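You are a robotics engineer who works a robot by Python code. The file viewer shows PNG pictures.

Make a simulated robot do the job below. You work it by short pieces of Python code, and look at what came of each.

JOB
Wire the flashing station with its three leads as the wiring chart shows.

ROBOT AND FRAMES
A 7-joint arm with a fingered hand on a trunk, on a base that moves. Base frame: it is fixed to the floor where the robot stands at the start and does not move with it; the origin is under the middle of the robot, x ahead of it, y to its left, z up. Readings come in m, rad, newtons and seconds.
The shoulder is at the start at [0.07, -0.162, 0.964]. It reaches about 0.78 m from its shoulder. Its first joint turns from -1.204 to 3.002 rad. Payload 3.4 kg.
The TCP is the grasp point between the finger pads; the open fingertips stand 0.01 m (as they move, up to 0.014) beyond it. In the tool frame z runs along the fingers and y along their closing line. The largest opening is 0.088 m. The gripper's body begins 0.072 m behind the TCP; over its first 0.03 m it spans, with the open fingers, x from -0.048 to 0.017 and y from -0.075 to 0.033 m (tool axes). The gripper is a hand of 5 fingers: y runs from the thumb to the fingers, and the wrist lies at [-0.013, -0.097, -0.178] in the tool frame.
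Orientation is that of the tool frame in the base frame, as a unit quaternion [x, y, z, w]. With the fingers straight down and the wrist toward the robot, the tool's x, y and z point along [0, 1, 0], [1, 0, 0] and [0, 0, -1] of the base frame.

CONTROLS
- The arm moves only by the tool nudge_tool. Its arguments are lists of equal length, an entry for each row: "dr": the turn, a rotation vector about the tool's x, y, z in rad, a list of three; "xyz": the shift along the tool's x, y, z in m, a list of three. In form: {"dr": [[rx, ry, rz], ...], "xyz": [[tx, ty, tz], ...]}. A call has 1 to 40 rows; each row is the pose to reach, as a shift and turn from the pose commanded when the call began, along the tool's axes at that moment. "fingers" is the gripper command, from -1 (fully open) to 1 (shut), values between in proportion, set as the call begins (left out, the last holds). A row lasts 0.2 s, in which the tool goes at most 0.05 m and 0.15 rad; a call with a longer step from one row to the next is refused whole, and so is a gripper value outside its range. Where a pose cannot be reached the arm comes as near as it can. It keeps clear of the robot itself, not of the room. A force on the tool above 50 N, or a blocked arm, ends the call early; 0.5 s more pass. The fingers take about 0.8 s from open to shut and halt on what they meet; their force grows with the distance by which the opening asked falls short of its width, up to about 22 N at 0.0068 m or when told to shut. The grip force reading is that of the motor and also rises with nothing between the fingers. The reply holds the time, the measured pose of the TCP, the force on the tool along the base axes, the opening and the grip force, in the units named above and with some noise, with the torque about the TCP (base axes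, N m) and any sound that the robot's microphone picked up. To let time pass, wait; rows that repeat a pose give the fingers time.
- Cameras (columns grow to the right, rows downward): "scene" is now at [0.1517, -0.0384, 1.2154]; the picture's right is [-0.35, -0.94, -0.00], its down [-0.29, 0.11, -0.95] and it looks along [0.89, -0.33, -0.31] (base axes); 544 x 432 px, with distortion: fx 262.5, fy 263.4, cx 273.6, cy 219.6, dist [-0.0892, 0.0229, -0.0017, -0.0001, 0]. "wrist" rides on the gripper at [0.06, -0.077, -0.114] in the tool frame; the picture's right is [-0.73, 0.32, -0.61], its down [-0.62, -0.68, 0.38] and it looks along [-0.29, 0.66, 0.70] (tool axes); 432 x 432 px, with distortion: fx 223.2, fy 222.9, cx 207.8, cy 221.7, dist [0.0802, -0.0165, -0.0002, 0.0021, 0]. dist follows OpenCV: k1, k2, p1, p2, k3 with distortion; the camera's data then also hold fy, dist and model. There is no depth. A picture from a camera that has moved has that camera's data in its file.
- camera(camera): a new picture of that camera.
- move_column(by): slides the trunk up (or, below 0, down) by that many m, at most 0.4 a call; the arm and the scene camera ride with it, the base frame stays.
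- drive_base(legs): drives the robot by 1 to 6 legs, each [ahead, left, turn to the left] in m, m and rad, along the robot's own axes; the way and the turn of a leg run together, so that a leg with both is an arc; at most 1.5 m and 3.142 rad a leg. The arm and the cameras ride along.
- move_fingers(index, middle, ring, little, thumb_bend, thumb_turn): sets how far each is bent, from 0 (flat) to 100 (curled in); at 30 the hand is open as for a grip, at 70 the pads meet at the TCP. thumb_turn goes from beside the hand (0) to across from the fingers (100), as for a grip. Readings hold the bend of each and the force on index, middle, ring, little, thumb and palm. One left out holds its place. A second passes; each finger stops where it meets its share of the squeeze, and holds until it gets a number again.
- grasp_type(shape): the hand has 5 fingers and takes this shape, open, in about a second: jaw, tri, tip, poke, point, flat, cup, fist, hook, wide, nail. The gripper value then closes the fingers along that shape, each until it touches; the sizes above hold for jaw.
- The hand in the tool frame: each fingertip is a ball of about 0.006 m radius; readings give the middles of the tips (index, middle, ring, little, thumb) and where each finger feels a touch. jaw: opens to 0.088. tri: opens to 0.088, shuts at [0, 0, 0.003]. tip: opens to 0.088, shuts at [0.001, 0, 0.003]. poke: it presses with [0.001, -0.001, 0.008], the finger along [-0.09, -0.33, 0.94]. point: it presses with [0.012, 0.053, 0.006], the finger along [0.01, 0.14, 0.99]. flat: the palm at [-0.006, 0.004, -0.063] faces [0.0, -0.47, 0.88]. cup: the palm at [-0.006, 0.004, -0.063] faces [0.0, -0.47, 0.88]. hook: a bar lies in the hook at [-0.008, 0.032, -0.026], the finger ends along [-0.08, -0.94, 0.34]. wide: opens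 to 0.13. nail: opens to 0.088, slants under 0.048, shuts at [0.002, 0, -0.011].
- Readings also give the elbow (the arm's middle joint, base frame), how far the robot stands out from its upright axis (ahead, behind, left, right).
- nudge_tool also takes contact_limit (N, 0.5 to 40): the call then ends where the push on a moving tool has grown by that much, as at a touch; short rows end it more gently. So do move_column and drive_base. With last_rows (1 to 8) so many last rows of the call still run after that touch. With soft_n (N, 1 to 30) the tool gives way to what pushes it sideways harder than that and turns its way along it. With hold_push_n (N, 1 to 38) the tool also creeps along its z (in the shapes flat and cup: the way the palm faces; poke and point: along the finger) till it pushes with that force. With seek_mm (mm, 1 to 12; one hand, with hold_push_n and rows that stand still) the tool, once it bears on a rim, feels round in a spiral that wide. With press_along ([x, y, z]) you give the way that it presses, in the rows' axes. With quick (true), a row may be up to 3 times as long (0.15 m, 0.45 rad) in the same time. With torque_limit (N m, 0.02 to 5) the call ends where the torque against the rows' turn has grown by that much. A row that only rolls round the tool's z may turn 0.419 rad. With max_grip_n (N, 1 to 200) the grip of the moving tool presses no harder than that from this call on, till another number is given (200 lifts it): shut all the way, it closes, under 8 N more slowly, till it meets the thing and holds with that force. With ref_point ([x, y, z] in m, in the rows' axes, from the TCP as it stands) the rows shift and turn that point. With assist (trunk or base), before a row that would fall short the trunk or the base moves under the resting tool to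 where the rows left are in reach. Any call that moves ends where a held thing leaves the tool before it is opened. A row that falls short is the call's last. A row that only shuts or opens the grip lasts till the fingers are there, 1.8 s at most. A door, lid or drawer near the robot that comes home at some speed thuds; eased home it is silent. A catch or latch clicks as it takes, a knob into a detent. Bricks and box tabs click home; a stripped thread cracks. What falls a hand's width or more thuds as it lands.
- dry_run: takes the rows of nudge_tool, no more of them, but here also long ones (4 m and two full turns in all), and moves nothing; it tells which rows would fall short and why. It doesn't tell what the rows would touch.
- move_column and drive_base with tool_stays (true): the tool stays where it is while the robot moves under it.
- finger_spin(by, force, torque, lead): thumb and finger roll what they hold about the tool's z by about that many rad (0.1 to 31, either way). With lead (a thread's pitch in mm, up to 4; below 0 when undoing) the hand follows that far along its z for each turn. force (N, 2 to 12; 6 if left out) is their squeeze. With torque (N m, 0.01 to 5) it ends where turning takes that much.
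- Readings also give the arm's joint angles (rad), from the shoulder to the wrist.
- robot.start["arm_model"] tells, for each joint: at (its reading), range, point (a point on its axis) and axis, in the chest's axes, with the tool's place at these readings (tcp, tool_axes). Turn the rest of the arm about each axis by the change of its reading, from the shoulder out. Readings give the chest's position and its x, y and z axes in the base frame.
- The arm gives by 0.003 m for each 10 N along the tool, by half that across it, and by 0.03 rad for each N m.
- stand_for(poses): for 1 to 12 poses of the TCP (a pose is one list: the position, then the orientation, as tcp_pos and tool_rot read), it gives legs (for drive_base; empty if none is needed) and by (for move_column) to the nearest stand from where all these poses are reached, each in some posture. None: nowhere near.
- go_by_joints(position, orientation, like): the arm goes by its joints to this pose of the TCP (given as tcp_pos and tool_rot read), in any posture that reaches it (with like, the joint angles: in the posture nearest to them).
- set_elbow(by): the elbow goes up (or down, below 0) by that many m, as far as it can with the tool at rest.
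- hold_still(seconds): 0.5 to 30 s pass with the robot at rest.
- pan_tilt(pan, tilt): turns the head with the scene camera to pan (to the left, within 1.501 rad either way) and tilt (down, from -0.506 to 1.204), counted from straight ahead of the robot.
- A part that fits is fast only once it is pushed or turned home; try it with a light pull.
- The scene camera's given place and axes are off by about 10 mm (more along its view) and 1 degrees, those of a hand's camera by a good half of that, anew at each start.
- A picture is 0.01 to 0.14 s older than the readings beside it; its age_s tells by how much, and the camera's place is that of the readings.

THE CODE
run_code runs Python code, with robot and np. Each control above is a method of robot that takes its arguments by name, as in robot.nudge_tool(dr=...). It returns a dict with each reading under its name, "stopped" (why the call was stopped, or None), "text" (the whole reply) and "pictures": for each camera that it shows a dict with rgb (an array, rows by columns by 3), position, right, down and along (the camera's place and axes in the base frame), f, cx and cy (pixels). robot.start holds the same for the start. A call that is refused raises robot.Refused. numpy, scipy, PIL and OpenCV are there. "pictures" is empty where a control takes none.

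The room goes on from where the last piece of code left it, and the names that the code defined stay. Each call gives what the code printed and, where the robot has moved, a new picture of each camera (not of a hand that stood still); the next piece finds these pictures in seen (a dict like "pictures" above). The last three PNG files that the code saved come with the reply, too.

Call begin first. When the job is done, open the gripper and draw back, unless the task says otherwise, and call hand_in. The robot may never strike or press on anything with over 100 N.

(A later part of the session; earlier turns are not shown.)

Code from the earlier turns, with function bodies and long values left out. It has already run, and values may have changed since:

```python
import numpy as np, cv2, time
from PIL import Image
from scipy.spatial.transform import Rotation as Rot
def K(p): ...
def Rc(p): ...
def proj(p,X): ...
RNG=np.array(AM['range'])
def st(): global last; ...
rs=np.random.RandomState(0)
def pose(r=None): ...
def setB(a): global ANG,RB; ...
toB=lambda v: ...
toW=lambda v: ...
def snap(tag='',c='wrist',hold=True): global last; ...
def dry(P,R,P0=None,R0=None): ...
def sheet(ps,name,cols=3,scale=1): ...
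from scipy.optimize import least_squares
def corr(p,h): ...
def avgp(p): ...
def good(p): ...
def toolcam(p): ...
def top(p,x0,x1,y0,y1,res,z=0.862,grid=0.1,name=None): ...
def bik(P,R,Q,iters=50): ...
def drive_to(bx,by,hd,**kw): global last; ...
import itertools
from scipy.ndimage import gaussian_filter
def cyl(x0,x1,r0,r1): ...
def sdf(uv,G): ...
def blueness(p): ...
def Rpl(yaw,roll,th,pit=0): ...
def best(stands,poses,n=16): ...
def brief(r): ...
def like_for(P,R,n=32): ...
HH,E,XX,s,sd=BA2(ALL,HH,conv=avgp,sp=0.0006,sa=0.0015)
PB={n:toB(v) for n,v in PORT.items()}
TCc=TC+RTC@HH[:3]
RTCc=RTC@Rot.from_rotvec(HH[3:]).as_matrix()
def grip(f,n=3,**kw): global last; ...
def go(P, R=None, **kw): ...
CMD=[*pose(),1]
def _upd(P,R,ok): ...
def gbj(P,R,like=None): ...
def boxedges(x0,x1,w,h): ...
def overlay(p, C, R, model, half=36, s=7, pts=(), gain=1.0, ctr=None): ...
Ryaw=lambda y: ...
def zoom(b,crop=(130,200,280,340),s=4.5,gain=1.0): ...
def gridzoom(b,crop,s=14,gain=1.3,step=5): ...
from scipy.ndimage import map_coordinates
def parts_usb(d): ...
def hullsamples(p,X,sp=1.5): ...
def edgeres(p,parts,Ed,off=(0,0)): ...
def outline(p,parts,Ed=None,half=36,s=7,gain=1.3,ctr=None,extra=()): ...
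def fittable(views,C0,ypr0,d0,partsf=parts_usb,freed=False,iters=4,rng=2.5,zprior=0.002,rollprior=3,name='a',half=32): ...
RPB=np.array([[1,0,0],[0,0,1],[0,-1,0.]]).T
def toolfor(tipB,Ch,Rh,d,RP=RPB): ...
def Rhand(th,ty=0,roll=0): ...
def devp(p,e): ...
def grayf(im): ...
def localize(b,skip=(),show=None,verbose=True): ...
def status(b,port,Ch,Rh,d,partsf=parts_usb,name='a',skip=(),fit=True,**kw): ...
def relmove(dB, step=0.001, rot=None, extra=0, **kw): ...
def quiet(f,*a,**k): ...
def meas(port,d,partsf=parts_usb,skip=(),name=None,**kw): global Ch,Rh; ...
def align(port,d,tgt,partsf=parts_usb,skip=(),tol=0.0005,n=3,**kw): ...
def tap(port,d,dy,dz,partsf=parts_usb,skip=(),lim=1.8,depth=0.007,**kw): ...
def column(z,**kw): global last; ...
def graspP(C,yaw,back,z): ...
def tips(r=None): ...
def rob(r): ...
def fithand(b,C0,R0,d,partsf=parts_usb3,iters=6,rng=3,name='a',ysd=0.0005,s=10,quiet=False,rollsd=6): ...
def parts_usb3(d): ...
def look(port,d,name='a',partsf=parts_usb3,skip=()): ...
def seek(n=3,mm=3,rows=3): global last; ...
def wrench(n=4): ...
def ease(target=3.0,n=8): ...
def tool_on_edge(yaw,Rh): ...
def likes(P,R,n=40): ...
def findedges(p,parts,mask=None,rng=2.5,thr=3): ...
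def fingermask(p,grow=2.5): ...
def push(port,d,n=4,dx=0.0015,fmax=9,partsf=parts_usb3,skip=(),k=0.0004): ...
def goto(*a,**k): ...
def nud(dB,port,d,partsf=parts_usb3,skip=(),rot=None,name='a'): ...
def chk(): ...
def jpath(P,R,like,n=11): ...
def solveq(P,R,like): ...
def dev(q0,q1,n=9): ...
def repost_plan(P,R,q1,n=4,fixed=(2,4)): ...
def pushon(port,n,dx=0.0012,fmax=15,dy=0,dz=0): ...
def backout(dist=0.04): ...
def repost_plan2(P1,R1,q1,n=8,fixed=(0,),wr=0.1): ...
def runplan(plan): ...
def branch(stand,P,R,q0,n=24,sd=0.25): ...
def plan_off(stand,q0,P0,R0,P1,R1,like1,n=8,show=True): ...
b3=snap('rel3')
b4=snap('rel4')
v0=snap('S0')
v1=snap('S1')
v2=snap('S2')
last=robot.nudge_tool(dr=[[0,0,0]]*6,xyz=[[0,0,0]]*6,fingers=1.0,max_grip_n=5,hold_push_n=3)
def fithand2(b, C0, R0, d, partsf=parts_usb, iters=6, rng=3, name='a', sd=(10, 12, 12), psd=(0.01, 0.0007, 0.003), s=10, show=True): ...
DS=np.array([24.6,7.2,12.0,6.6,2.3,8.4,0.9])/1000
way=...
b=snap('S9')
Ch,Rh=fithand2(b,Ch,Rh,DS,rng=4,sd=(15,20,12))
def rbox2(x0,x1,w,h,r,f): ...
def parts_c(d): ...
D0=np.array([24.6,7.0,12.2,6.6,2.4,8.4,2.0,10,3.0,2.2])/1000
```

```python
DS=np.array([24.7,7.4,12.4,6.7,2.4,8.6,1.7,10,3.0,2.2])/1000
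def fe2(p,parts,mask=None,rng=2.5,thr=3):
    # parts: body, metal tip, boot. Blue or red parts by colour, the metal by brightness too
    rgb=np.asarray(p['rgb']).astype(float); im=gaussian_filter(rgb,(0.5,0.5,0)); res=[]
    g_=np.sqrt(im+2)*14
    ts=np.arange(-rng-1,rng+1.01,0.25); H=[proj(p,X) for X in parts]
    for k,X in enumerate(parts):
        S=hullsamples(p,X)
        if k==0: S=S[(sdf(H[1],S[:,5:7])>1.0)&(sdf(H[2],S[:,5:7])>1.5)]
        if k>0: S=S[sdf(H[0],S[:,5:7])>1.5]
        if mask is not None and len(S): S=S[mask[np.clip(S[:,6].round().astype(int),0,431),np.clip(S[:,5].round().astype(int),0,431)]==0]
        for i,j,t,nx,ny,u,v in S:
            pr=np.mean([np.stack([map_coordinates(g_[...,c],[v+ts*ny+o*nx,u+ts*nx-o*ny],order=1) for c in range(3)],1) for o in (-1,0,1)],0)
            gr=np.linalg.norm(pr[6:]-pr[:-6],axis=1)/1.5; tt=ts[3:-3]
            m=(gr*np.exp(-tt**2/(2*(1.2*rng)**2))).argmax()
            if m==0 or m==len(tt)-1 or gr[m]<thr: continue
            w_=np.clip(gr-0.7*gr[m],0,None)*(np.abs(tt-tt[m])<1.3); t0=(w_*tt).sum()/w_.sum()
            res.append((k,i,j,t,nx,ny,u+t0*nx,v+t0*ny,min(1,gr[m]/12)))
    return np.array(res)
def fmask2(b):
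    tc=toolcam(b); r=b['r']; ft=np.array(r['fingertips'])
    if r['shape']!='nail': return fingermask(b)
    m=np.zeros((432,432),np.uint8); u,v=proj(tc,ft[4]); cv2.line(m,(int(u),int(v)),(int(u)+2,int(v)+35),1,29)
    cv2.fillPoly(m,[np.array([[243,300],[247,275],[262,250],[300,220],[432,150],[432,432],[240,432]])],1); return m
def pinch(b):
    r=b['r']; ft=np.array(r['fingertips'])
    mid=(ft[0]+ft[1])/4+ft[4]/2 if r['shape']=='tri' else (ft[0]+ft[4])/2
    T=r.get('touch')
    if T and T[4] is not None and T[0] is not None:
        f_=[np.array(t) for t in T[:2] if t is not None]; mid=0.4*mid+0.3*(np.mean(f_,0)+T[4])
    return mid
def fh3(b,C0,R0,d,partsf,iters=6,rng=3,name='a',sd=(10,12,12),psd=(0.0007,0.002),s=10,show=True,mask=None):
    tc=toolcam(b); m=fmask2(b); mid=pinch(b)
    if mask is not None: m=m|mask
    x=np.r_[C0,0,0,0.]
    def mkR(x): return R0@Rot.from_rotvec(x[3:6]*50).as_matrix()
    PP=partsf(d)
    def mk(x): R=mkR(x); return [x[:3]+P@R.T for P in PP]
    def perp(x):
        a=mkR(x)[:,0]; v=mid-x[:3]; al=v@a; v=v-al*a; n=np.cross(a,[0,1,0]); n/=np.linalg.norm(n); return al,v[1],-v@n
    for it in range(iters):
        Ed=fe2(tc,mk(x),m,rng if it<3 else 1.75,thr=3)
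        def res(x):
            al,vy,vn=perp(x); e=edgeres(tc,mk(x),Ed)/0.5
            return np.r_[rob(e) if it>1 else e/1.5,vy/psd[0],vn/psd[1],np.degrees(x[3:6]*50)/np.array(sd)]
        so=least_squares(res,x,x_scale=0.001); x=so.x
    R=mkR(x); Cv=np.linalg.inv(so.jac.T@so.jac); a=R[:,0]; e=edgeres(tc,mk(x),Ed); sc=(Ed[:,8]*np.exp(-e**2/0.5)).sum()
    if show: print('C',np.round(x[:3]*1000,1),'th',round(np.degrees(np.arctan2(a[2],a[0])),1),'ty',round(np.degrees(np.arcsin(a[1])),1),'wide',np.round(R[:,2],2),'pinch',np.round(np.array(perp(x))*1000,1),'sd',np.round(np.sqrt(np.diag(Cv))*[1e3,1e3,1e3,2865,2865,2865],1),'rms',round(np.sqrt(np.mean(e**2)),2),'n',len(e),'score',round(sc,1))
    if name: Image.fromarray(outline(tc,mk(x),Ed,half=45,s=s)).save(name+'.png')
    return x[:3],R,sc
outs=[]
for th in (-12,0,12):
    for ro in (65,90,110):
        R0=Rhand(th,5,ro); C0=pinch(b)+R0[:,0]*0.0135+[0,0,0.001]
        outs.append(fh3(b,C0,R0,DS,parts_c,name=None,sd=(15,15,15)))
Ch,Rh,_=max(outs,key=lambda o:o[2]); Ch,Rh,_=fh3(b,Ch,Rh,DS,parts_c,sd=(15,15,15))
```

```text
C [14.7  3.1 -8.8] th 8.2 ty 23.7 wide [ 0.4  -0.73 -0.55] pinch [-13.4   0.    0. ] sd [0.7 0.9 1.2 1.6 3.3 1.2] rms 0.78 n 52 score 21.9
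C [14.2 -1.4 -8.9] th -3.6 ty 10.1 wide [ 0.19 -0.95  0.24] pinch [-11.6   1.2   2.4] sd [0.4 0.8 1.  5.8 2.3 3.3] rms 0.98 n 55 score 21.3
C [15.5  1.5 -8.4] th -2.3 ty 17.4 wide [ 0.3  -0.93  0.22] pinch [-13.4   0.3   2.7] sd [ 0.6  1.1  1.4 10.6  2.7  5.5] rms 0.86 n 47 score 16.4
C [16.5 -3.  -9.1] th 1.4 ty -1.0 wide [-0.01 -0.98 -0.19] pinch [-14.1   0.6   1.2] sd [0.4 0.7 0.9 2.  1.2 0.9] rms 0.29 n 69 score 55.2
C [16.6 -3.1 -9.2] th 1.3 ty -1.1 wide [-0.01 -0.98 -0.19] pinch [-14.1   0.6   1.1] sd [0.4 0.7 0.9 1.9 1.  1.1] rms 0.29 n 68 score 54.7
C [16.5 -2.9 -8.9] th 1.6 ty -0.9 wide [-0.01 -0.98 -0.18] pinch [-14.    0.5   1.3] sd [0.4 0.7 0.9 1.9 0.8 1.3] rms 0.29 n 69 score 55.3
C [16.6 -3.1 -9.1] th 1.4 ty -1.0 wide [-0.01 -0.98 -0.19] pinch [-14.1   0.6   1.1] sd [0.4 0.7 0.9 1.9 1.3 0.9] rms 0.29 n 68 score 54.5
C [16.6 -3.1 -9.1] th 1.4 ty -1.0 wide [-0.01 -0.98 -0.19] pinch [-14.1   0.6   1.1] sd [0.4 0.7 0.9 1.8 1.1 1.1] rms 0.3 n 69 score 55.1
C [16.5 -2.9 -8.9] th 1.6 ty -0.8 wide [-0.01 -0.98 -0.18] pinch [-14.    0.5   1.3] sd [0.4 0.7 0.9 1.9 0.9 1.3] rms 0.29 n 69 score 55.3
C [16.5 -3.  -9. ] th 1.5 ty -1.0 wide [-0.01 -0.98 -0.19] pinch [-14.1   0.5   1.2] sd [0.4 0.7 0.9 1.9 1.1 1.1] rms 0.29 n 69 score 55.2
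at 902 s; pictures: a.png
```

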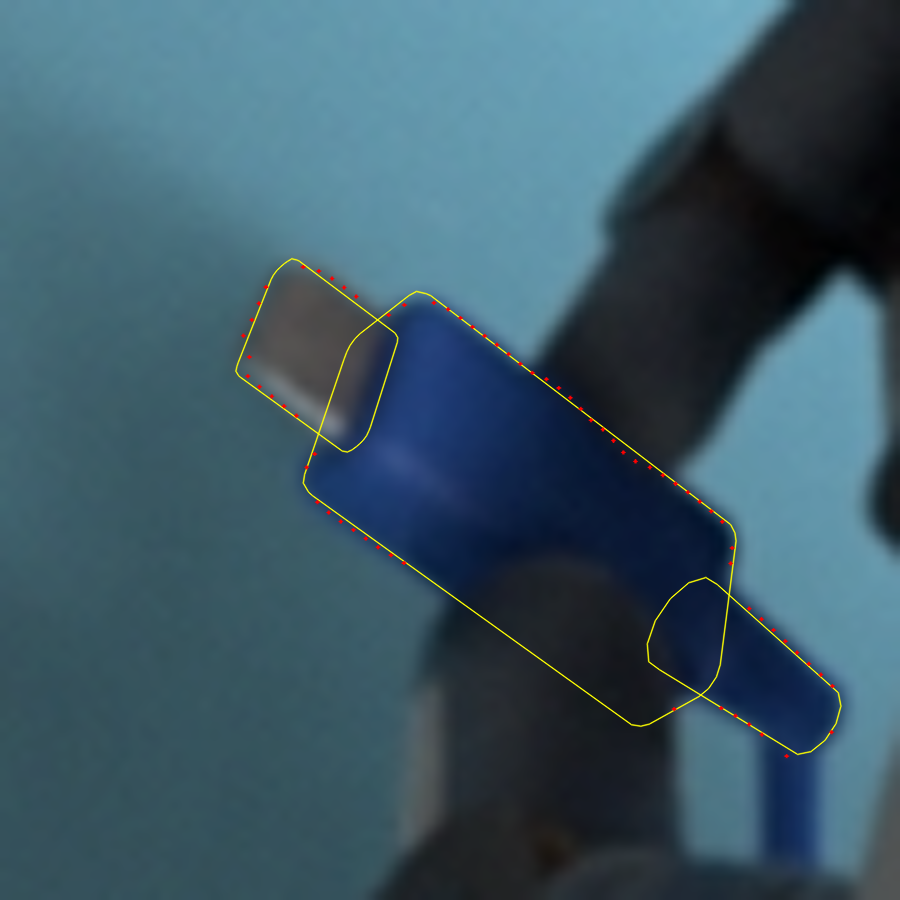

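```python
RPF=np.array([[1,0,0],[0,0,1],[0,-1,0.]])  # plug x -> +X, wide axis -> +Y
def rp_for(Rh): return RPF if Rh[1,2]<0 else RPB
Pi,Ri=toolfor(PB['dd']+[-0.02,0,0],Ch,Rh,DS,RP=rp_for(Rh)); print(Pi,np.round(toB(Ri.T),2),'cam',np.round(Pi+toB(Ri@TCc),3))
def branch2(stand,P,R,q0,n=16,sd=0.2):
    bx,by,hd,cz=stand; cR=RB@Rot.from_euler('z',hd,degrees=True).as_matrix(); cp=toW([bx,by,cz])
    Q=np.clip(np.array(q0)+rs.randn(n,7)*sd,RNG[:,0],RNG[:,1])
    Q,m,pts=bik(np.tile(cR.T@(toW(P)-cp),(n,1)),np.tile(cR.T@R,(n,1,1)),Q,70)
    m=np.where(np.sign(Q[:,5])==np.sign(q0[5]),m,-1)
    i=m.argmax(); return m[i],Q[i],toB(cp+cR@pts[i,3])
for st_ in [(bx,by,h,cz) for bx,by in ((0.3,0.22),(0.35,0.22),(0.35,0.05),(0.35,-0.1)) for h in (85,105) for cz in (1.15,1.27)]:
    m,q,e=branch2(st_,Pi+[0.027,0,0],Ri,last['joint angles']); print(st_,round(m,2),np.round(q,2),np.round(e,2))
```

```text
[0.9838 0.2153 0.8977] [[ 1.   -0.01  0.03]
 [-0.02 -0.98  0.19]
 [ 0.03 -0.19 -0.98]] cam [1.038 0.304 0.987]
(0.3, 0.22, 85, 1.15) 0.17 [-0.73  1.86 -0.77  0.86  2.2  -1.24  2.19] [0.77 0.31 1.19]
(0.3, 0.22, 85, 1.27) -1.0 [ 0.56  1.22 -1.93  0.2   2.04 -1.34  2.07] [0.75 0.31 1.15]
(0.3, 0.22, 105, 1.15) -1.0 [ 1.52  1.94 -2.48  0.51  1.65 -1.41  2.02] [0.75 0.31 1.13]
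(0.3, 0.22, 105, 1.27) -1.0 [ 2.4   2.02 -2.57  0.15  1.   -1.37  1.96] [0.73 0.29 1.18]
(0.35, 0.22, 85, 1.15) 0.34 [-0.56  2.02 -1.    1.27  2.2  -1.07  2.38] [0.81 0.32 1.24]
(0.35, 0.22, 85, 1.27) 0.12 [ 0.75  1.54 -1.87  0.98  1.67 -1.29  2.55] [0.82 0.27 1.24]
(0.35, 0.22, 105, 1.15) 0.37 [ 0.38  1.89 -2.19  1.09  2.38 -0.99  2.16] [0.79 0.36 1.21]
(0.35, 0.22, 105, 1.27) -1.0 [ 1.96  2.13 -2.57  0.74  1.2  -1.41  2.31] [0.78 0.27 1.19]
(0.35, 0.05, 85, 1.15) -1.0 [ 2.02  1.3  -2.57  0.89  1.62 -1.41  2.55] [0.82 0.18 1.17]
(0.35, 0.05, 85, 1.27) -1.0 [ 1.03  0.99 -2.28  0.23  2.   -1.41  2.3 ] [0.77 0.23 1.15]
(0.35, 0.05, 105, 1.15) 0.05 [-0.59  1.79 -1.07  0.78  2.44 -1.36  2.24] [0.77 0.27 1.18]
(0.35, 0.05, 105, 1.27) -1.0 [ 0.26  1.21 -2.21  0.09  2.74 -1.41  2.11] [0.76 0.26 1.18]
(0.35, -0.1, 85, 1.15) -1.0 [ 1.56  0.91 -2.44  0.43  1.83 -1.41  2.44] [0.74 0.16 1.08]
(0.35, -0.1, 85, 1.27) -1.0 [ 1.32  0.9  -2.5   0.52  2.14 -1.33  2.53] [0.73 0.14 1.15]
(0.35, -0.1, 105, 1.15) -1.0 [ 1.02  1.22 -0.1   0.32 -0.12 -1.41  2.04] [0.72 0.21 1.16]
(0.35, -0.1, 105, 1.27) -1.0 [ 0.66  1.08 -2.47  0.03  2.83 -1.41  2.14] [0.74 0.17 1.18]
at 902 s; pictures: none, as the robot has not moved
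```

```python
stands=[(bx,by,h,cz) for bx,by in ((0.3,0.27),(0.37,0.27),(0.37,0.15)) for h in (70,90,110) for cz in (1.15,1.25,1.35)]
poses=[(Pi+[0.027,0,0],Ri)]+[toolfor(PB['dd']+[0.0067,0,0],np.array([0.002,-0.0025,-0.01])+Rhand(th,0,79)[:,0]*0.014,Rhand(th,0,79),DS,RP=rp_for(Rhand(th,0,79))) for th in (15,30)]
print(Rhand(1.5,-1,79)[:,2],Rhand(1.5,-1,101)[:,2])
M,Q=best(stands,poses,32)
for s,m,q in zip(stands,M,Q): print(s,np.round(m,2),np.round(q[0],2))
```

```text
[-0.0121 -0.9815 -0.1912] [-0.0221 -0.9815  0.1903]
(0.3, 0.27, 70, 1.15) [0.27 0.33 0.66] [ 1.38  0.65  1.79  0.95 -2.34 -1.15  1.45]
(0.3, 0.27, 70, 1.25) [0.15 0.59 0.6 ] [ 0.96  0.7   1.73  0.63 -1.96 -1.27  1.63]
(0.3, 0.27, 70, 1.35) [-1.   -0.13  0.35] [ 0.64  0.93 -1.14  0.11 -2.11  1.34 -1.03]
(0.3, 0.27, 90, 1.15) [0.34 0.65 0.64] [-0.49  1.8  -1.33  0.85 -0.67  1.07 -1.12]
(0.3, 0.27, 90, 1.25) [0.07 0.53 0.64] [ 0.36  1.08  2.21  0.42  1.36  1.28 -1.5 ]
(0.3, 0.27, 90, 1.35) [-1.   -1.    0.27] [-0.01  1.07 -2.42  0.07  0.03  1.17 -1.23]
(0.3, 0.27, 110, 1.15) [-1.    0.53  0.56] [-1.03  1.21 -2.18  0.26 -2.27 -1.29  1.56]
(0.3, 0.27, 110, 1.25) [-1.    0.1   0.52] [ 1.92  2.22 -2.43  0.43 -1.97  1.39 -1.13]
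(0.3, 0.27, 110, 1.35) [-1. -1. -1.] [-0.49  1.06 -2.37  0.43  0.59  1.02 -1.43]
(0.37, 0.27, 70, 1.15) [0.32 0.38 0.58] [-0.7   2.17 -0.65  1.45 -1.13  1.1  -0.59]
(0.37, 0.27, 70, 1.25) [0.   0.65 0.09] [-1.15  1.92 -0.1   1.26 -1.36  1.17 -0.46]
(0.37, 0.27, 70, 1.35) [0.39 0.51 0.55] [ 0.87  0.49  2.01  0.85  1.08  1.02 -1.44]
(0.37, 0.27, 90, 1.15) [0.66 0.64 0.64] [ 1.92  1.03  1.91  1.4   0.15  0.67 -1.49]
(0.37, 0.27, 90, 1.25) [0.53 0.65 0.6 ] [-0.46  1.73 -1.21  1.19 -1.03  0.88 -0.66]
(0.37, 0.27, 90, 1.35) [0.41 0.61 0.59] [ 0.2   1.34 -1.87  0.76 -0.99  0.94 -0.73]
(0.37, 0.27, 110, 1.15) [0.51 0.81 0.55] [-0.61  1.63 -2.06  1.16  0.4   0.77 -1.7 ]
(0.37, 0.27, 110, 1.25) [0.56 0.68 0.71] [-0.56  1.41 -1.94  0.91  0.18  0.76 -1.41]
(0.37, 0.27, 110, 1.35) [-1.    0.38  0.6 ] [-0.47  0.74  2.13  0.4  -0.8  -1.29  1.8 ]
(0.37, 0.15, 70, 1.15) [0.13 0.5  0.4 ] [-1.01  2.32 -0.3   1.25 -0.94  1.28 -0.59]
(0.37, 0.15, 70, 1.25) [0.32 0.54 0.45] [ 1.33  0.36  2.06  1.03  0.62  1.1  -1.32]
(0.37, 0.15, 70, 1.35) [0.02 0.12 0.11] [ 0.98  0.85 -2.21  0.42 -1.31  1.39 -0.67]
(0.37, 0.15, 90, 1.15) [0.49 0.47 0.46] [ 1.8   0.83  2.04  1.29  0.17  0.92 -1.33]
(0.37, 0.15, 90, 1.25) [0.32 0.26 0.61] [ 1.1   0.73  2.07  1.08 -2.23 -1.09  1.6 ]
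(0.37, 0.15, 90, 1.35) [0.19 0.36 0.3 ] [ 0.59  1.2  -2.02  0.54 -1.08  1.22 -0.7 ]
(0.37, 0.15, 110, 1.15) [0.48 0.65 0.62] [-0.45  1.82 -1.76  1.13 -0.21  0.94 -1.18]
(0.37, 0.15, 110, 1.25) [0.45 0.7  0.76] [-0.18  1.55 -1.88  0.88 -0.37  0.97 -1.  ]
(0.37, 0.15, 110, 1.35) [-1.    0.34  0.58] [-0.3   1.03 -2.07  0.08  0.02  1.26 -1.07]
at 902 s; pictures: none, as the robot has not moved
```

```python
drive_to(0.28,0.26,98,tool_stays=True); CMD[:]=[*pose(),1]
go(np.array([0.89,0.21,0.925]),Rpl(3,-5,5),step=0.008,astep=0.04,extra=1)
drive_to(0.355,0.265,96,tool_stays=True); CMD[:]=[*pose(),1]
column(1.21,tool_stays=True); CMD[:]=[*pose(),1]
print(dry(toW(Pi+[0.027,0,0]),Ri))
r=robot.pan_tilt(pan=-1.35,tilt=0.75)
chk(); b=snap('S10'); Ch,Rh,_=fh3(b,Ch,Rh,DS,parts_c)
```

```text
t 904.8 B [0.8206 0.2017 0.9283] F [-0.6 -0.6 -0.4] open 0.0065 ff [7.2, 0.0, 0.0, 0.1, 7.2, 0.0] q [ 1.16  2.38 -2.33  1.93  0.98 -1.07  3.02] elbow [0.68 0.19 1.33] stopped None
   >> touch: [[0.0015, 0.0042, -0.0097], -, -, -, [0.0019, -0.0084, -0.0107]]
base [ 0.278  0.265 98.149] [0.261, 0.261, 0.261, 0.578] [0.3836, -0.0067, 1.2662]
t 907.1 B [0.8888 0.2096 0.9237] F [-0.6  0.  -0.2] open 0.0065 ff [7.1, 0.0, 0.0, 0.1, 7.1, 0.0] q [ 1.23  2.17 -2.31  1.49  1.35 -1.14  2.71] elbow [0.71 0.24 1.3 ] stopped None
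   >> touch: [[0.0017, 0.0038, -0.01], -, -, -, [0.0026, -0.0077, -0.0115]]
t 910.0 B [0.8889 0.2091 0.9257] F [-0.1  0.  -0.1] open 0.0065 ff [7.1, 0.1, 0.0, 0.0, 7.0, 0.0] q [ 1.15  2.23 -2.27  1.86  1.2  -1.2   3.  ] elbow [0.78 0.21 1.32] stopped None
   >> touch: [[0.0017, 0.0039, -0.01], -, -, -, [0.0021, -0.0076, -0.0102]]
base [ 0.354  0.261 95.514] [0.261, 0.261, 0.261, 0.599] [0.4382, -0.0613, 1.2672]
t 911.4 B [0.8881 0.2102 0.9261] F [ 0.2 -0.2  0.1] open 0.0065 ff [7.1, 0.0, 0.1, 0.0, 7.1, 0.1] q [ 1.03  2.36 -2.07  1.96  1.26 -1.29  2.91] elbow [0.76 0.19 1.3 ] stopped None
   >> touch: [[0.0024, 0.0037, -0.0099], -, -, -, [0.002, -0.0083, -0.0109]]
chest 1.2114
every row is in reach
fingertips at the last pose, as now bent (base frame): [[0.876, -0.553, 0.909], [0.879, -0.534, 0.945], [0.871, -0.522, 0.95], [0.865, -0.514, 0.953], [0.889, -0.539, 0.906]]
   ff [7.6, 0.0, 0.1, 0.0, 7.7, 0.1] open 0.0066 F [-0.7 -0.2  0. ]
C [16.2 -2.6 -8.6] th 2.0 ty -1.8 wide [-0.03 -0.98 -0.17] pinch [-14.2   0.4   2. ] sd [0.4 0.7 0.9 2.2 1.2 1.2] rms 0.32 n 65 score 52.9
at 914 s; pictures: scene, wrist, a.png
```

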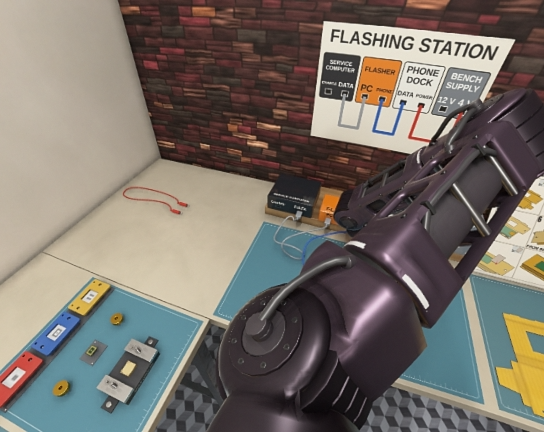

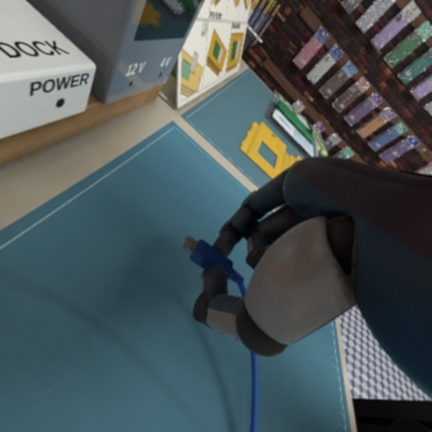

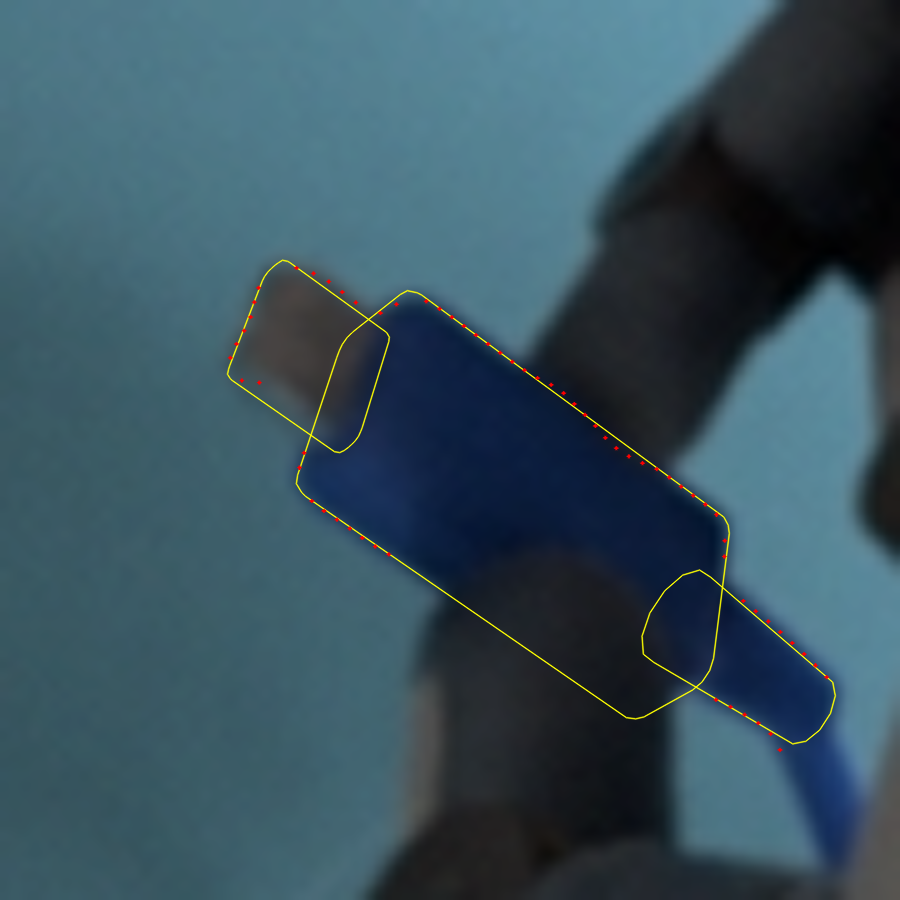

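```python
Pi,Ri=toolfor(PB['dd']+[-0.06,0,0],Ch,Rh,DS,RP=rp_for(Rh))
go(Pi,Ri,step=0.006,astep=0.03,contact_limit=3,extra=2)
SKB=('cd','cdL','pc','pcL','ph','phL')
u1=snap('D1'); P,R,q1_=localize(u1,SKB)
relmove([0.02,0,0],step=0.005,contact_limit=3,extra=2)
u2=snap('D2'); P,R,q2_=localize(u2,SKB)
Ch,Rh,_=fh3(u2,Ch,Rh,DS,parts_c,name='b')
sheet([zoom(x,(0,0,432,432),2,1.0) for x in (u1,u2)],'a',2)
```

```text
t 916.8 B [0.9457 0.2152 0.8983] F [ 0.4 -0.4 -0.2] open 0.0066 ff [7.6, 0.0, 0.0, 0.0, 7.5, 0.0] q [ 0.9   2.07 -2.11  1.57  1.56 -1.19  2.77] elbow [0.8  0.27 1.28] stopped None
   >> touch: [[0.004, 0.0047, -0.0114], -, -, -, [0.0023, -0.0073, -0.0111]]
feat [('dd', [-0.4, -1.0], 0.88), ('ddL', [-0.4, -2.8], 0.8), ('dp', [1.0, -2.0], 0.94), ('dpL', [0.4, -2.2], 0.93), ('v12L', [0.4, -1.6], 0.76)] shift B [-0.331  -0.4401 -1.3873] left [ 0.  -1.1  0.1  0.2 -0.8  0.2 -0.   0.1  0.1 -0.1]
t 918.7 B [0.9652 0.2152 0.8968] F [ 0.2 -0.2  0.3] open 0.0066 ff [7.9, 0.0, 0.0, 0.0, 7.9, 0.1] q [ 0.9   2.02 -2.13  1.46  1.61 -1.17  2.7 ] elbow [0.8  0.28 1.27] stopped None
   >> touch: [[0.0036, 0.0041, -0.0104], -, -, -, [0.0015, -0.0087, -0.0101]]
feat [('dpL', [-0.6, 0.2], 0.73)] shift B [-0.1866 -0.1345  0.2638] left [ 0.1 -0. ]
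C [15.9 -2.5 -8.2] th 1.5 ty -2.6 wide [-0.04 -0.99 -0.14] pinch [-13.3  -0.    2.6] sd [0.4 0.7 0.9 1.8 1.1 1.1] rms 0.29 n 69 score 57.6
at 919 s; pictures: scene, wrist, b.png, a.png
```

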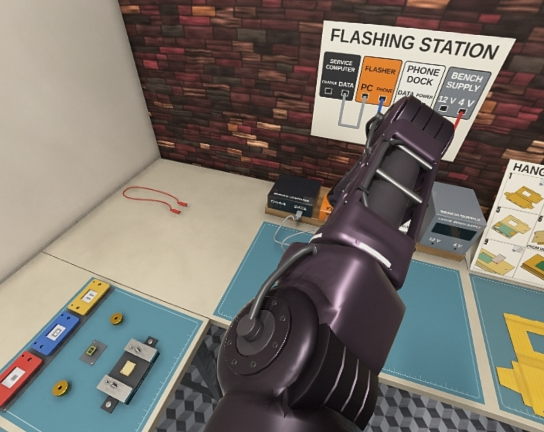

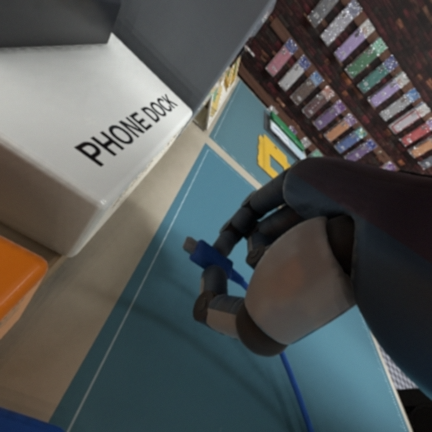

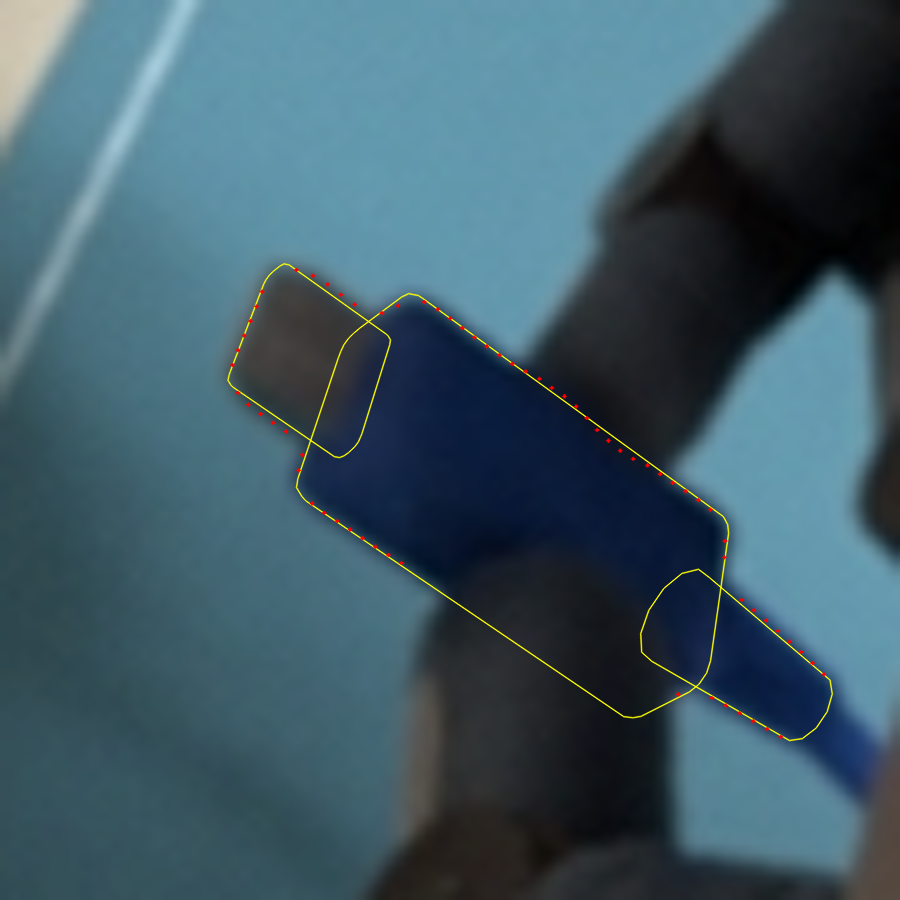

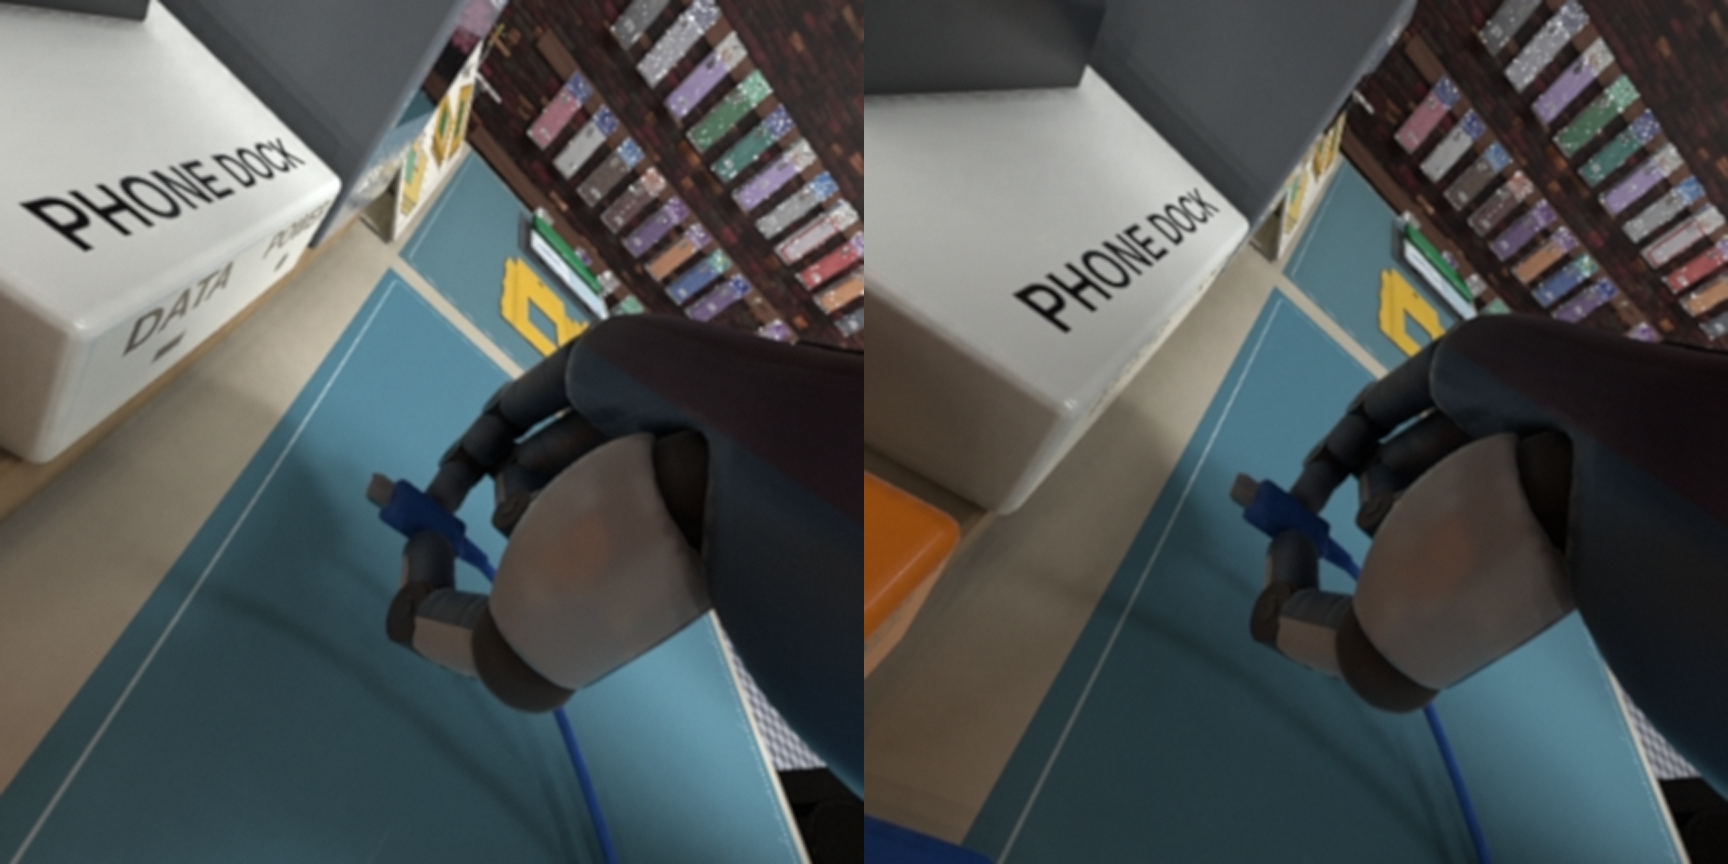

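```python
_,_,qb4=localize(b4,('cd','cdL','pc','ph','phL','pcL')); _,_,qb3=localize(b3,('cd','cdL','pc','ph','phL','pcL'))
def orthoz(q,z,x0=1.028,x1=1.052,y0=0.19,y1=0.245,res=0.0002): return grayf(top(q,x0,x1,y0,y1,res,z=z,grid=None))
def hp(a): a=a-gaussian_filter(a,12); return a/np.linalg.norm(a)
for nm,qq in (('b4',qb4),('b3',qb3)):
    zs=np.arange(0.926,0.940,0.0004); sc=[(hp(orthoz(q1_,z))*hp(orthoz(qq,z))).sum() for z in zs]; print(nm,zs[np.argmax(sc)],np.max(sc))
z0=zs[np.argmax(sc)]
sheet([top(q,1.015,1.075,0.12,0.26,0.0002,z=z0,grid=0.02) for q in (q1_,q2_,qb4,qb3)],'a',2)
```

```text
feat [('dd', [0.6, -1.2], 0.99), ('ddL', [0.2, -0.8], 0.98)] shift B [ 0.0704  0.5183 -0.    ] left [-0.2  0.3  0.2 -0.2]
feat [('dd', [1.2, 1.8], 1.0), ('ddL', [0.6, 2.2], 0.95)] shift B [ 0.6085 -0.519  -0.4579] left [-0.4  0.1  0.3 -0.1]
b4 0.9295999999999996 0.73057795
b3 0.9295999999999996 0.75592184
at 919 s; pictures: a.png
```

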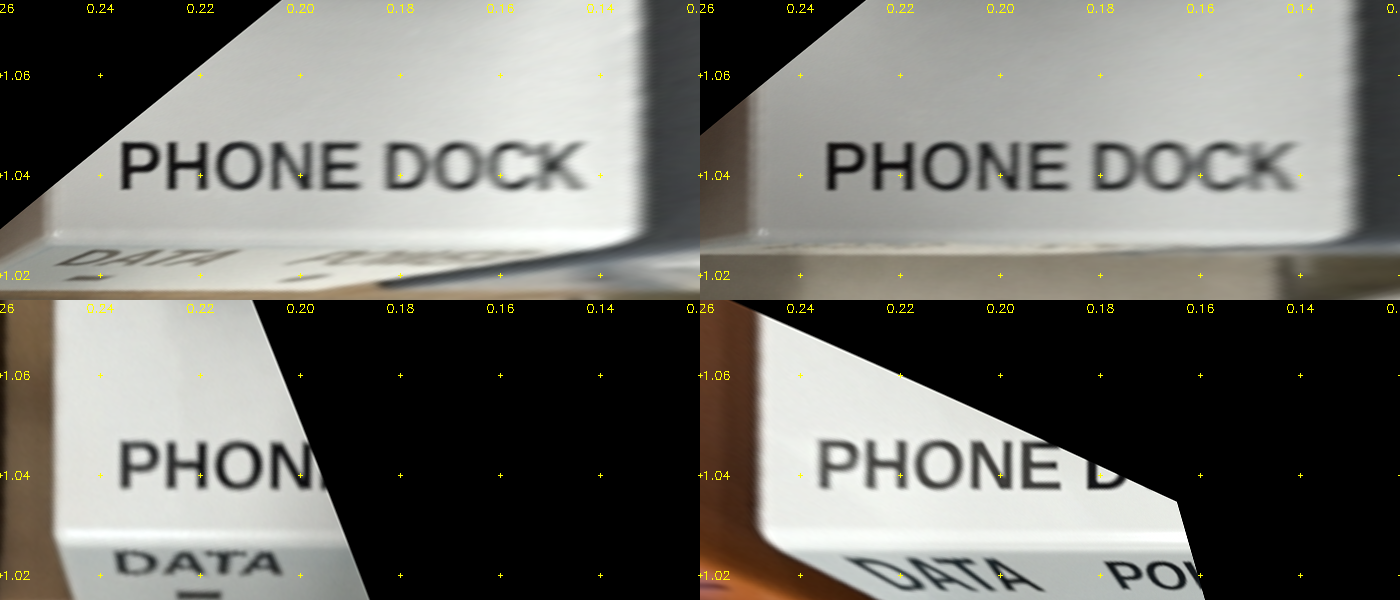

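```python
ZT=0.9296; TREF=[q1_]
TP=[(0,1.042,0.232,0.007,0.0065),(0,1.042,0.222,0.007,0.0065),(0,1.042,0.211,0.007,0.0065),(0,1.042,0.197,0.007,0.011),(0,1.042,0.174,0.007,0.011),(0,1.042,0.153,0.007,0.012)]
def loc2(b,patches=None,verbose=True,e0=None):
    g_=good(b); G_=grayf(b['rgb']); obs=[]
    for i,x,y,hx,hy in (patches or TP):
        zt=TREF[i].get('zt',ZT)
        c=toW([x,y,zt]); cs=toW([[x+a*hx,y+b_*hy,zt] for a,b_ in((1,1),(1,-1),(-1,-1),(-1,1))]); uv=proj(g_,cs)
        if uv.min()<7 or uv.max()>424: continue
        m=np.zeros((432,432),np.uint8); cv2.fillPoly(m,[uv.round().astype(np.int32)],1); yy,xx=np.nonzero(m)
        if len(yy)<40: continue
        T=0; Gr=grayf(TREF[i]['rgb'])
        for ox,oy in ((-.3,-.3),(.3,.3),(0,0)):
            xy=cv2.undistortPoints(np.c_[xx+ox,yy+oy].astype(float)[:,None],K(g_),np.array(g_['dist'],float))[:,0]
            d=toB(np.c_[xy,np.ones(len(xy))]@Rc(g_).T); o=toB(g_['position']); Xp=o+d*((zt-o[2])/d[:,2:3])
            r_=proj(TREF[i],toW(Xp)); T=T+map_coordinates(Gr,[r_[:,1],r_[:,0]],order=1,mode='nearest')
        T=T-T.mean(); T/=np.linalg.norm(T)
        def ncc(s_):
            I=map_coordinates(G_,[yy+s_[1],xx+s_[0]],order=1,mode='nearest'); I=I-I.mean(); return I@T/(np.linalg.norm(I)+1e-6)
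        s0=np.array(max([(a,b_) for a in np.arange(-6,6.1,1) for b_ in np.arange(-6,6.1,1)],key=ncc))
        s0=max([s0+(a,b_) for a in np.arange(-.8,.81,.2) for b_ in np.arange(-.8,.81,.2)],key=ncc); sc=ncc(s0)
        if sc>0.7: obs.append((c,proj(g_,c)+s0,s0,sc))
    a_=avgp(b)
    def res(e):
        q=corr(devp(a_,e),HH); return np.concatenate([(proj(q,c)-uv)/0.35 for c,uv,_,_ in obs]+[e[:3]/0.001,e[3:]/0.002])
    so=least_squares(res,np.zeros(6),x_scale=0.001,loss='soft_l1'); q=corr(devp(a_,so.x),HH)
    if verbose: print('top feat',len(obs),np.round([o[3] for o in obs],2),'shift B',np.round(toB(so.x[:3])*1000,1),'left',np.round(so.fun[:-6]*0.35,1))
    R=Rc(q)@RTCc.T
    return q['position']-R@TCc,R,q
def meas2(port,d,partsf,name='a',loc=loc2,hide=True,verbose=False,sd=(4,6,6),top_z=ZT,fit=True):
    global Ch,Rh
    b=snap('ins'); P,R,q=loc(b,verbose=verbose); mk=np.zeros((432,432),np.uint8)
    if hide:
        c=PB[port]; o=toB(q['position'])
        box=[[x,c[1]+a*0.02,z] for x in (c[0]-0.0004,c[0]+0.01) for a in (1,-1) for z in (c[2]-0.004,top_z)] if o[0]>c[0] else [c+[x,a*0.012,b_*0.005] for x in (0.0,0.014) for a in (1,-1) for b_ in (1,-1)]
        cv2.fillPoly(mk,[cv2.convexHull(proj(q,toW(box)).round().astype(np.int32))],1); mk=cv2.dilate(mk,np.ones((3,3),np.uint8))
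    if fit: Ch,Rh,sc=fh3(b,Ch,Rh,d,partsf,name=None,show=verbose,sd=sd,mask=mk,rng=2.5)
    else: sc=0
    tip=toB(P+R@(Ch+Rh[:,0]*d[3])); RP=toB((R@Rh).T).T; a=RP[:,0]; off=tip-PB[port]
    ray=tip-toB(q['position']); ray/=np.linalg.norm(ray); pz=np.array([0,-ray[2],ray[1]]); pz/=np.linalg.norm(pz); rz=np.array([0,ray[1],ray[2]]); rz/=np.linalg.norm(rz)
    print(f"  off {np.round(off*1000,1)} (across {off@pz*1000:.1f} along {off@rz*1000:.1f}) yaw {np.degrees(np.arctan2(a[1],a[0])):.1f} pitch {np.degrees(np.arcsin(a[2])):.1f} roll {np.degrees(np.arctan(RP[2,2]/RP[1,2])):.1f} Ch {np.round(Ch*1000,1)} sc {sc:.0f} F {np.round(toB(last['mean force']),1)} ff {last['finger forces'][0]},{last['finger forces'][4]}")
    if name:
        hw,hh={'dd':(0.0048,0.0018),'dp':(0.003,0.003),'v4':(0.003,0.003)}.get(port,(0.0068,0.003))
        pr=toW([PB[port]+[0,a*hw,b_*hh] for a,b_ in((1,1),(1,-1),(-1,-1),(-1,1))]); parts=[P+(Ch+X@Rh.T)@R.T for X in partsf(d)]
        ctr=P+R@(Ch-Rh[:,0]*0.006)
        sheet([outline(q,parts,None,half=50,s=7,extra=[pr],ctr=ctr),outline(q,[],None,half=50,s=7,ctr=ctr)],name,2)
    return off,b,(P,R,q)
loc2(u1); loc2(u2)
grip(1.0,3,max_grip_n=11)
off,b,_=meas2('dd',DS,parts_c,verbose=True)
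```

```text
top feat 5 [1.   0.99 1.   1.   1.  ] shift B [-0.4 -0.3 -1.3] left [-0.  -0.1  0.1 -0.  -0.   0.1 -0.1  0.   0.   0.1]
top feat 6 [1.   1.   1.   0.99 0.99 0.98] shift B [ 0.1  0.3 -0.3] left [-0.1 -0.1 -0.  -0.   0.1  0.  -0.   0.1  0.1  0.1 -0.  -0. ]
t 919.9 B [0.9657 0.2153 0.8958] F [ 0.  -0.1  0.2] open 0.007 ff [10.1, 0.0, 0.1, 0.0, 10.2, 0.0] q [ 0.9   2.02 -2.14  1.46  1.61 -1.17  2.7 ] elbow [0.8  0.28 1.27] stopped None
   >> touch: [[0.0015, 0.0039, -0.0104], -, -, -, [0.0021, -0.008, -0.0135]]
top feat 6 [1.   1.   1.   0.99 0.99 0.99] shift B [ 0.3 -0.1 -0.4] left [ 0.  -0.1 -0.  -0.1 -0.1  0.1  0.1  0.1 -0.   0.  -0.1  0. ]
C [15.9 -2.6 -8.2] th 2.5 ty -2.3 wide [-0.03 -0.99 -0.13] pinch [-13.5  -0.2   2.4] sd [0.3 0.6 0.8 1.9 1.  1.1] rms 0.29 n 68 score 56.5
  off [-38.   -1.9  -2.1] (across 0.2 along 2.9) yaw 0.4 pitch -0.3 roll -2.5 Ch [15.9 -2.6 -8.2] sc 57 F [-0.   0.2  0. ] ff 10.1,10.0
at 920 s; pictures: scene, wrist, a.png
```

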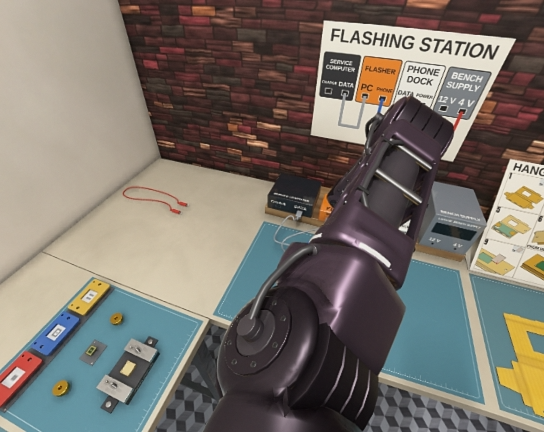

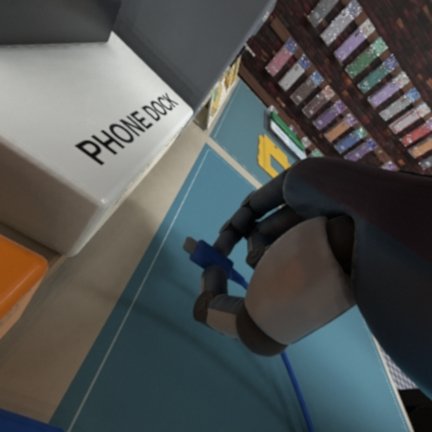

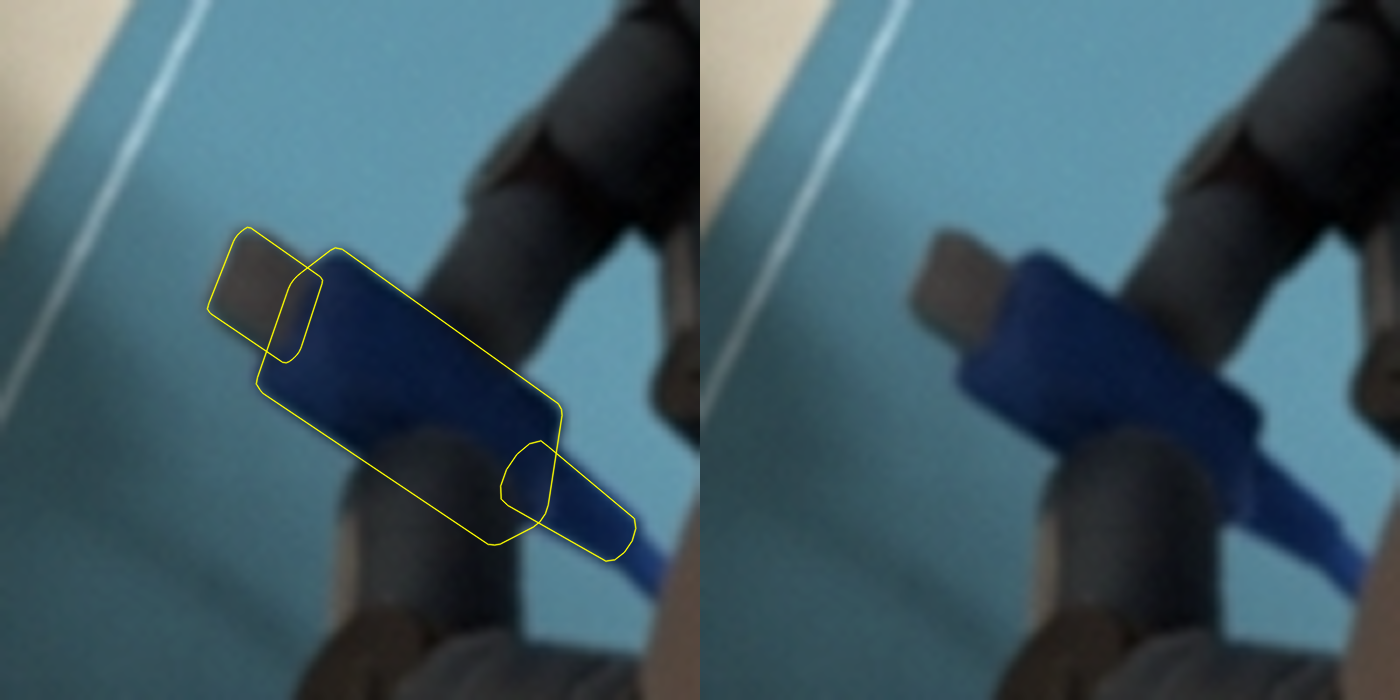

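```python
relmove(np.array([-0.022,0,0])-off,step=0.004,rot=[1.5,0,0],extra=2,quiet=True,contact_limit=3)
off,b,_=meas2('dd',DS,parts_c,name=None)
relmove(np.array([-0.013,0,0])-off,step=0.003,extra=2,quiet=True,contact_limit=3)
offs=[]
for i in range(3):
    off,b,_=meas2('dd',DS,parts_c,name='a' if i==2 else None,verbose=(i==2)); offs.append(off)
brief(last)
```

```text
off [-22.3  -0.3   0.6] (across -0.7 along -0.2) yaw 0.6 pitch -0.1 roll -1.4 Ch [16.  -2.6 -8.3] sc 57 F [-0.3 -0.  -0.1] ff 10.2,10.1
  off [-12.2  -0.5  -0.2] (across -0.2 along 0.5) yaw 0.7 pitch 0.2 roll 0.7 Ch [16.1 -2.9 -8.7] sc 56 F [ 0.1 -0.  -0.1] ff 10.1,10.1
  off [-12.2  -0.4  -0. ] (across -0.3 along 0.3) yaw 0.8 pitch 0.4 roll 1.3 Ch [16.1 -3.  -8.9] sc 56 F [-0.4  0.2 -0. ] ff 10.1,10.1
top feat 6 [1.   0.99 0.98 0.97 0.98 0.97] shift B [-0.  -0.2 -0. ] left [-0.1  0.  -0.  -0.1 -0.  -0.1  0.   0.1  0.  -0.   0.1  0.2]
C [16.2 -3.1 -9.1] th 1.6 ty -2.7 wide [-0.04 -0.98 -0.18] pinch [-14.3   0.2   1.5] sd [0.3 0.6 0.9 1.8 1.  1. ] rms 0.42 n 68 score 55.5
  off [-12.1  -0.1   0.2] (across -0.2 along -0.0) yaw 0.8 pitch 0.5 roll 2.0 Ch [16.2 -3.1 -9.1] sc 56 F [-0.2 -0.  -0.4] ff 10.1,10.2
t 925.5 B [0.9908 0.2162 0.8979] F [-0.2 -0.  -0.4] open 0.007 ff [10.1, 0.0, 0.1, 0.0, 10.2, 0.1] q [ 0.94  1.99 -2.17  1.31  1.67 -1.16  2.58] elbow [0.81 0.28 1.26] stopped None
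   >> touch: [[0.0011, 0.004, -0.0101], -, -, -, [0.0017, -0.0083, -0.0119]]
at 925 s; pictures: scene, wrist, a.png
```

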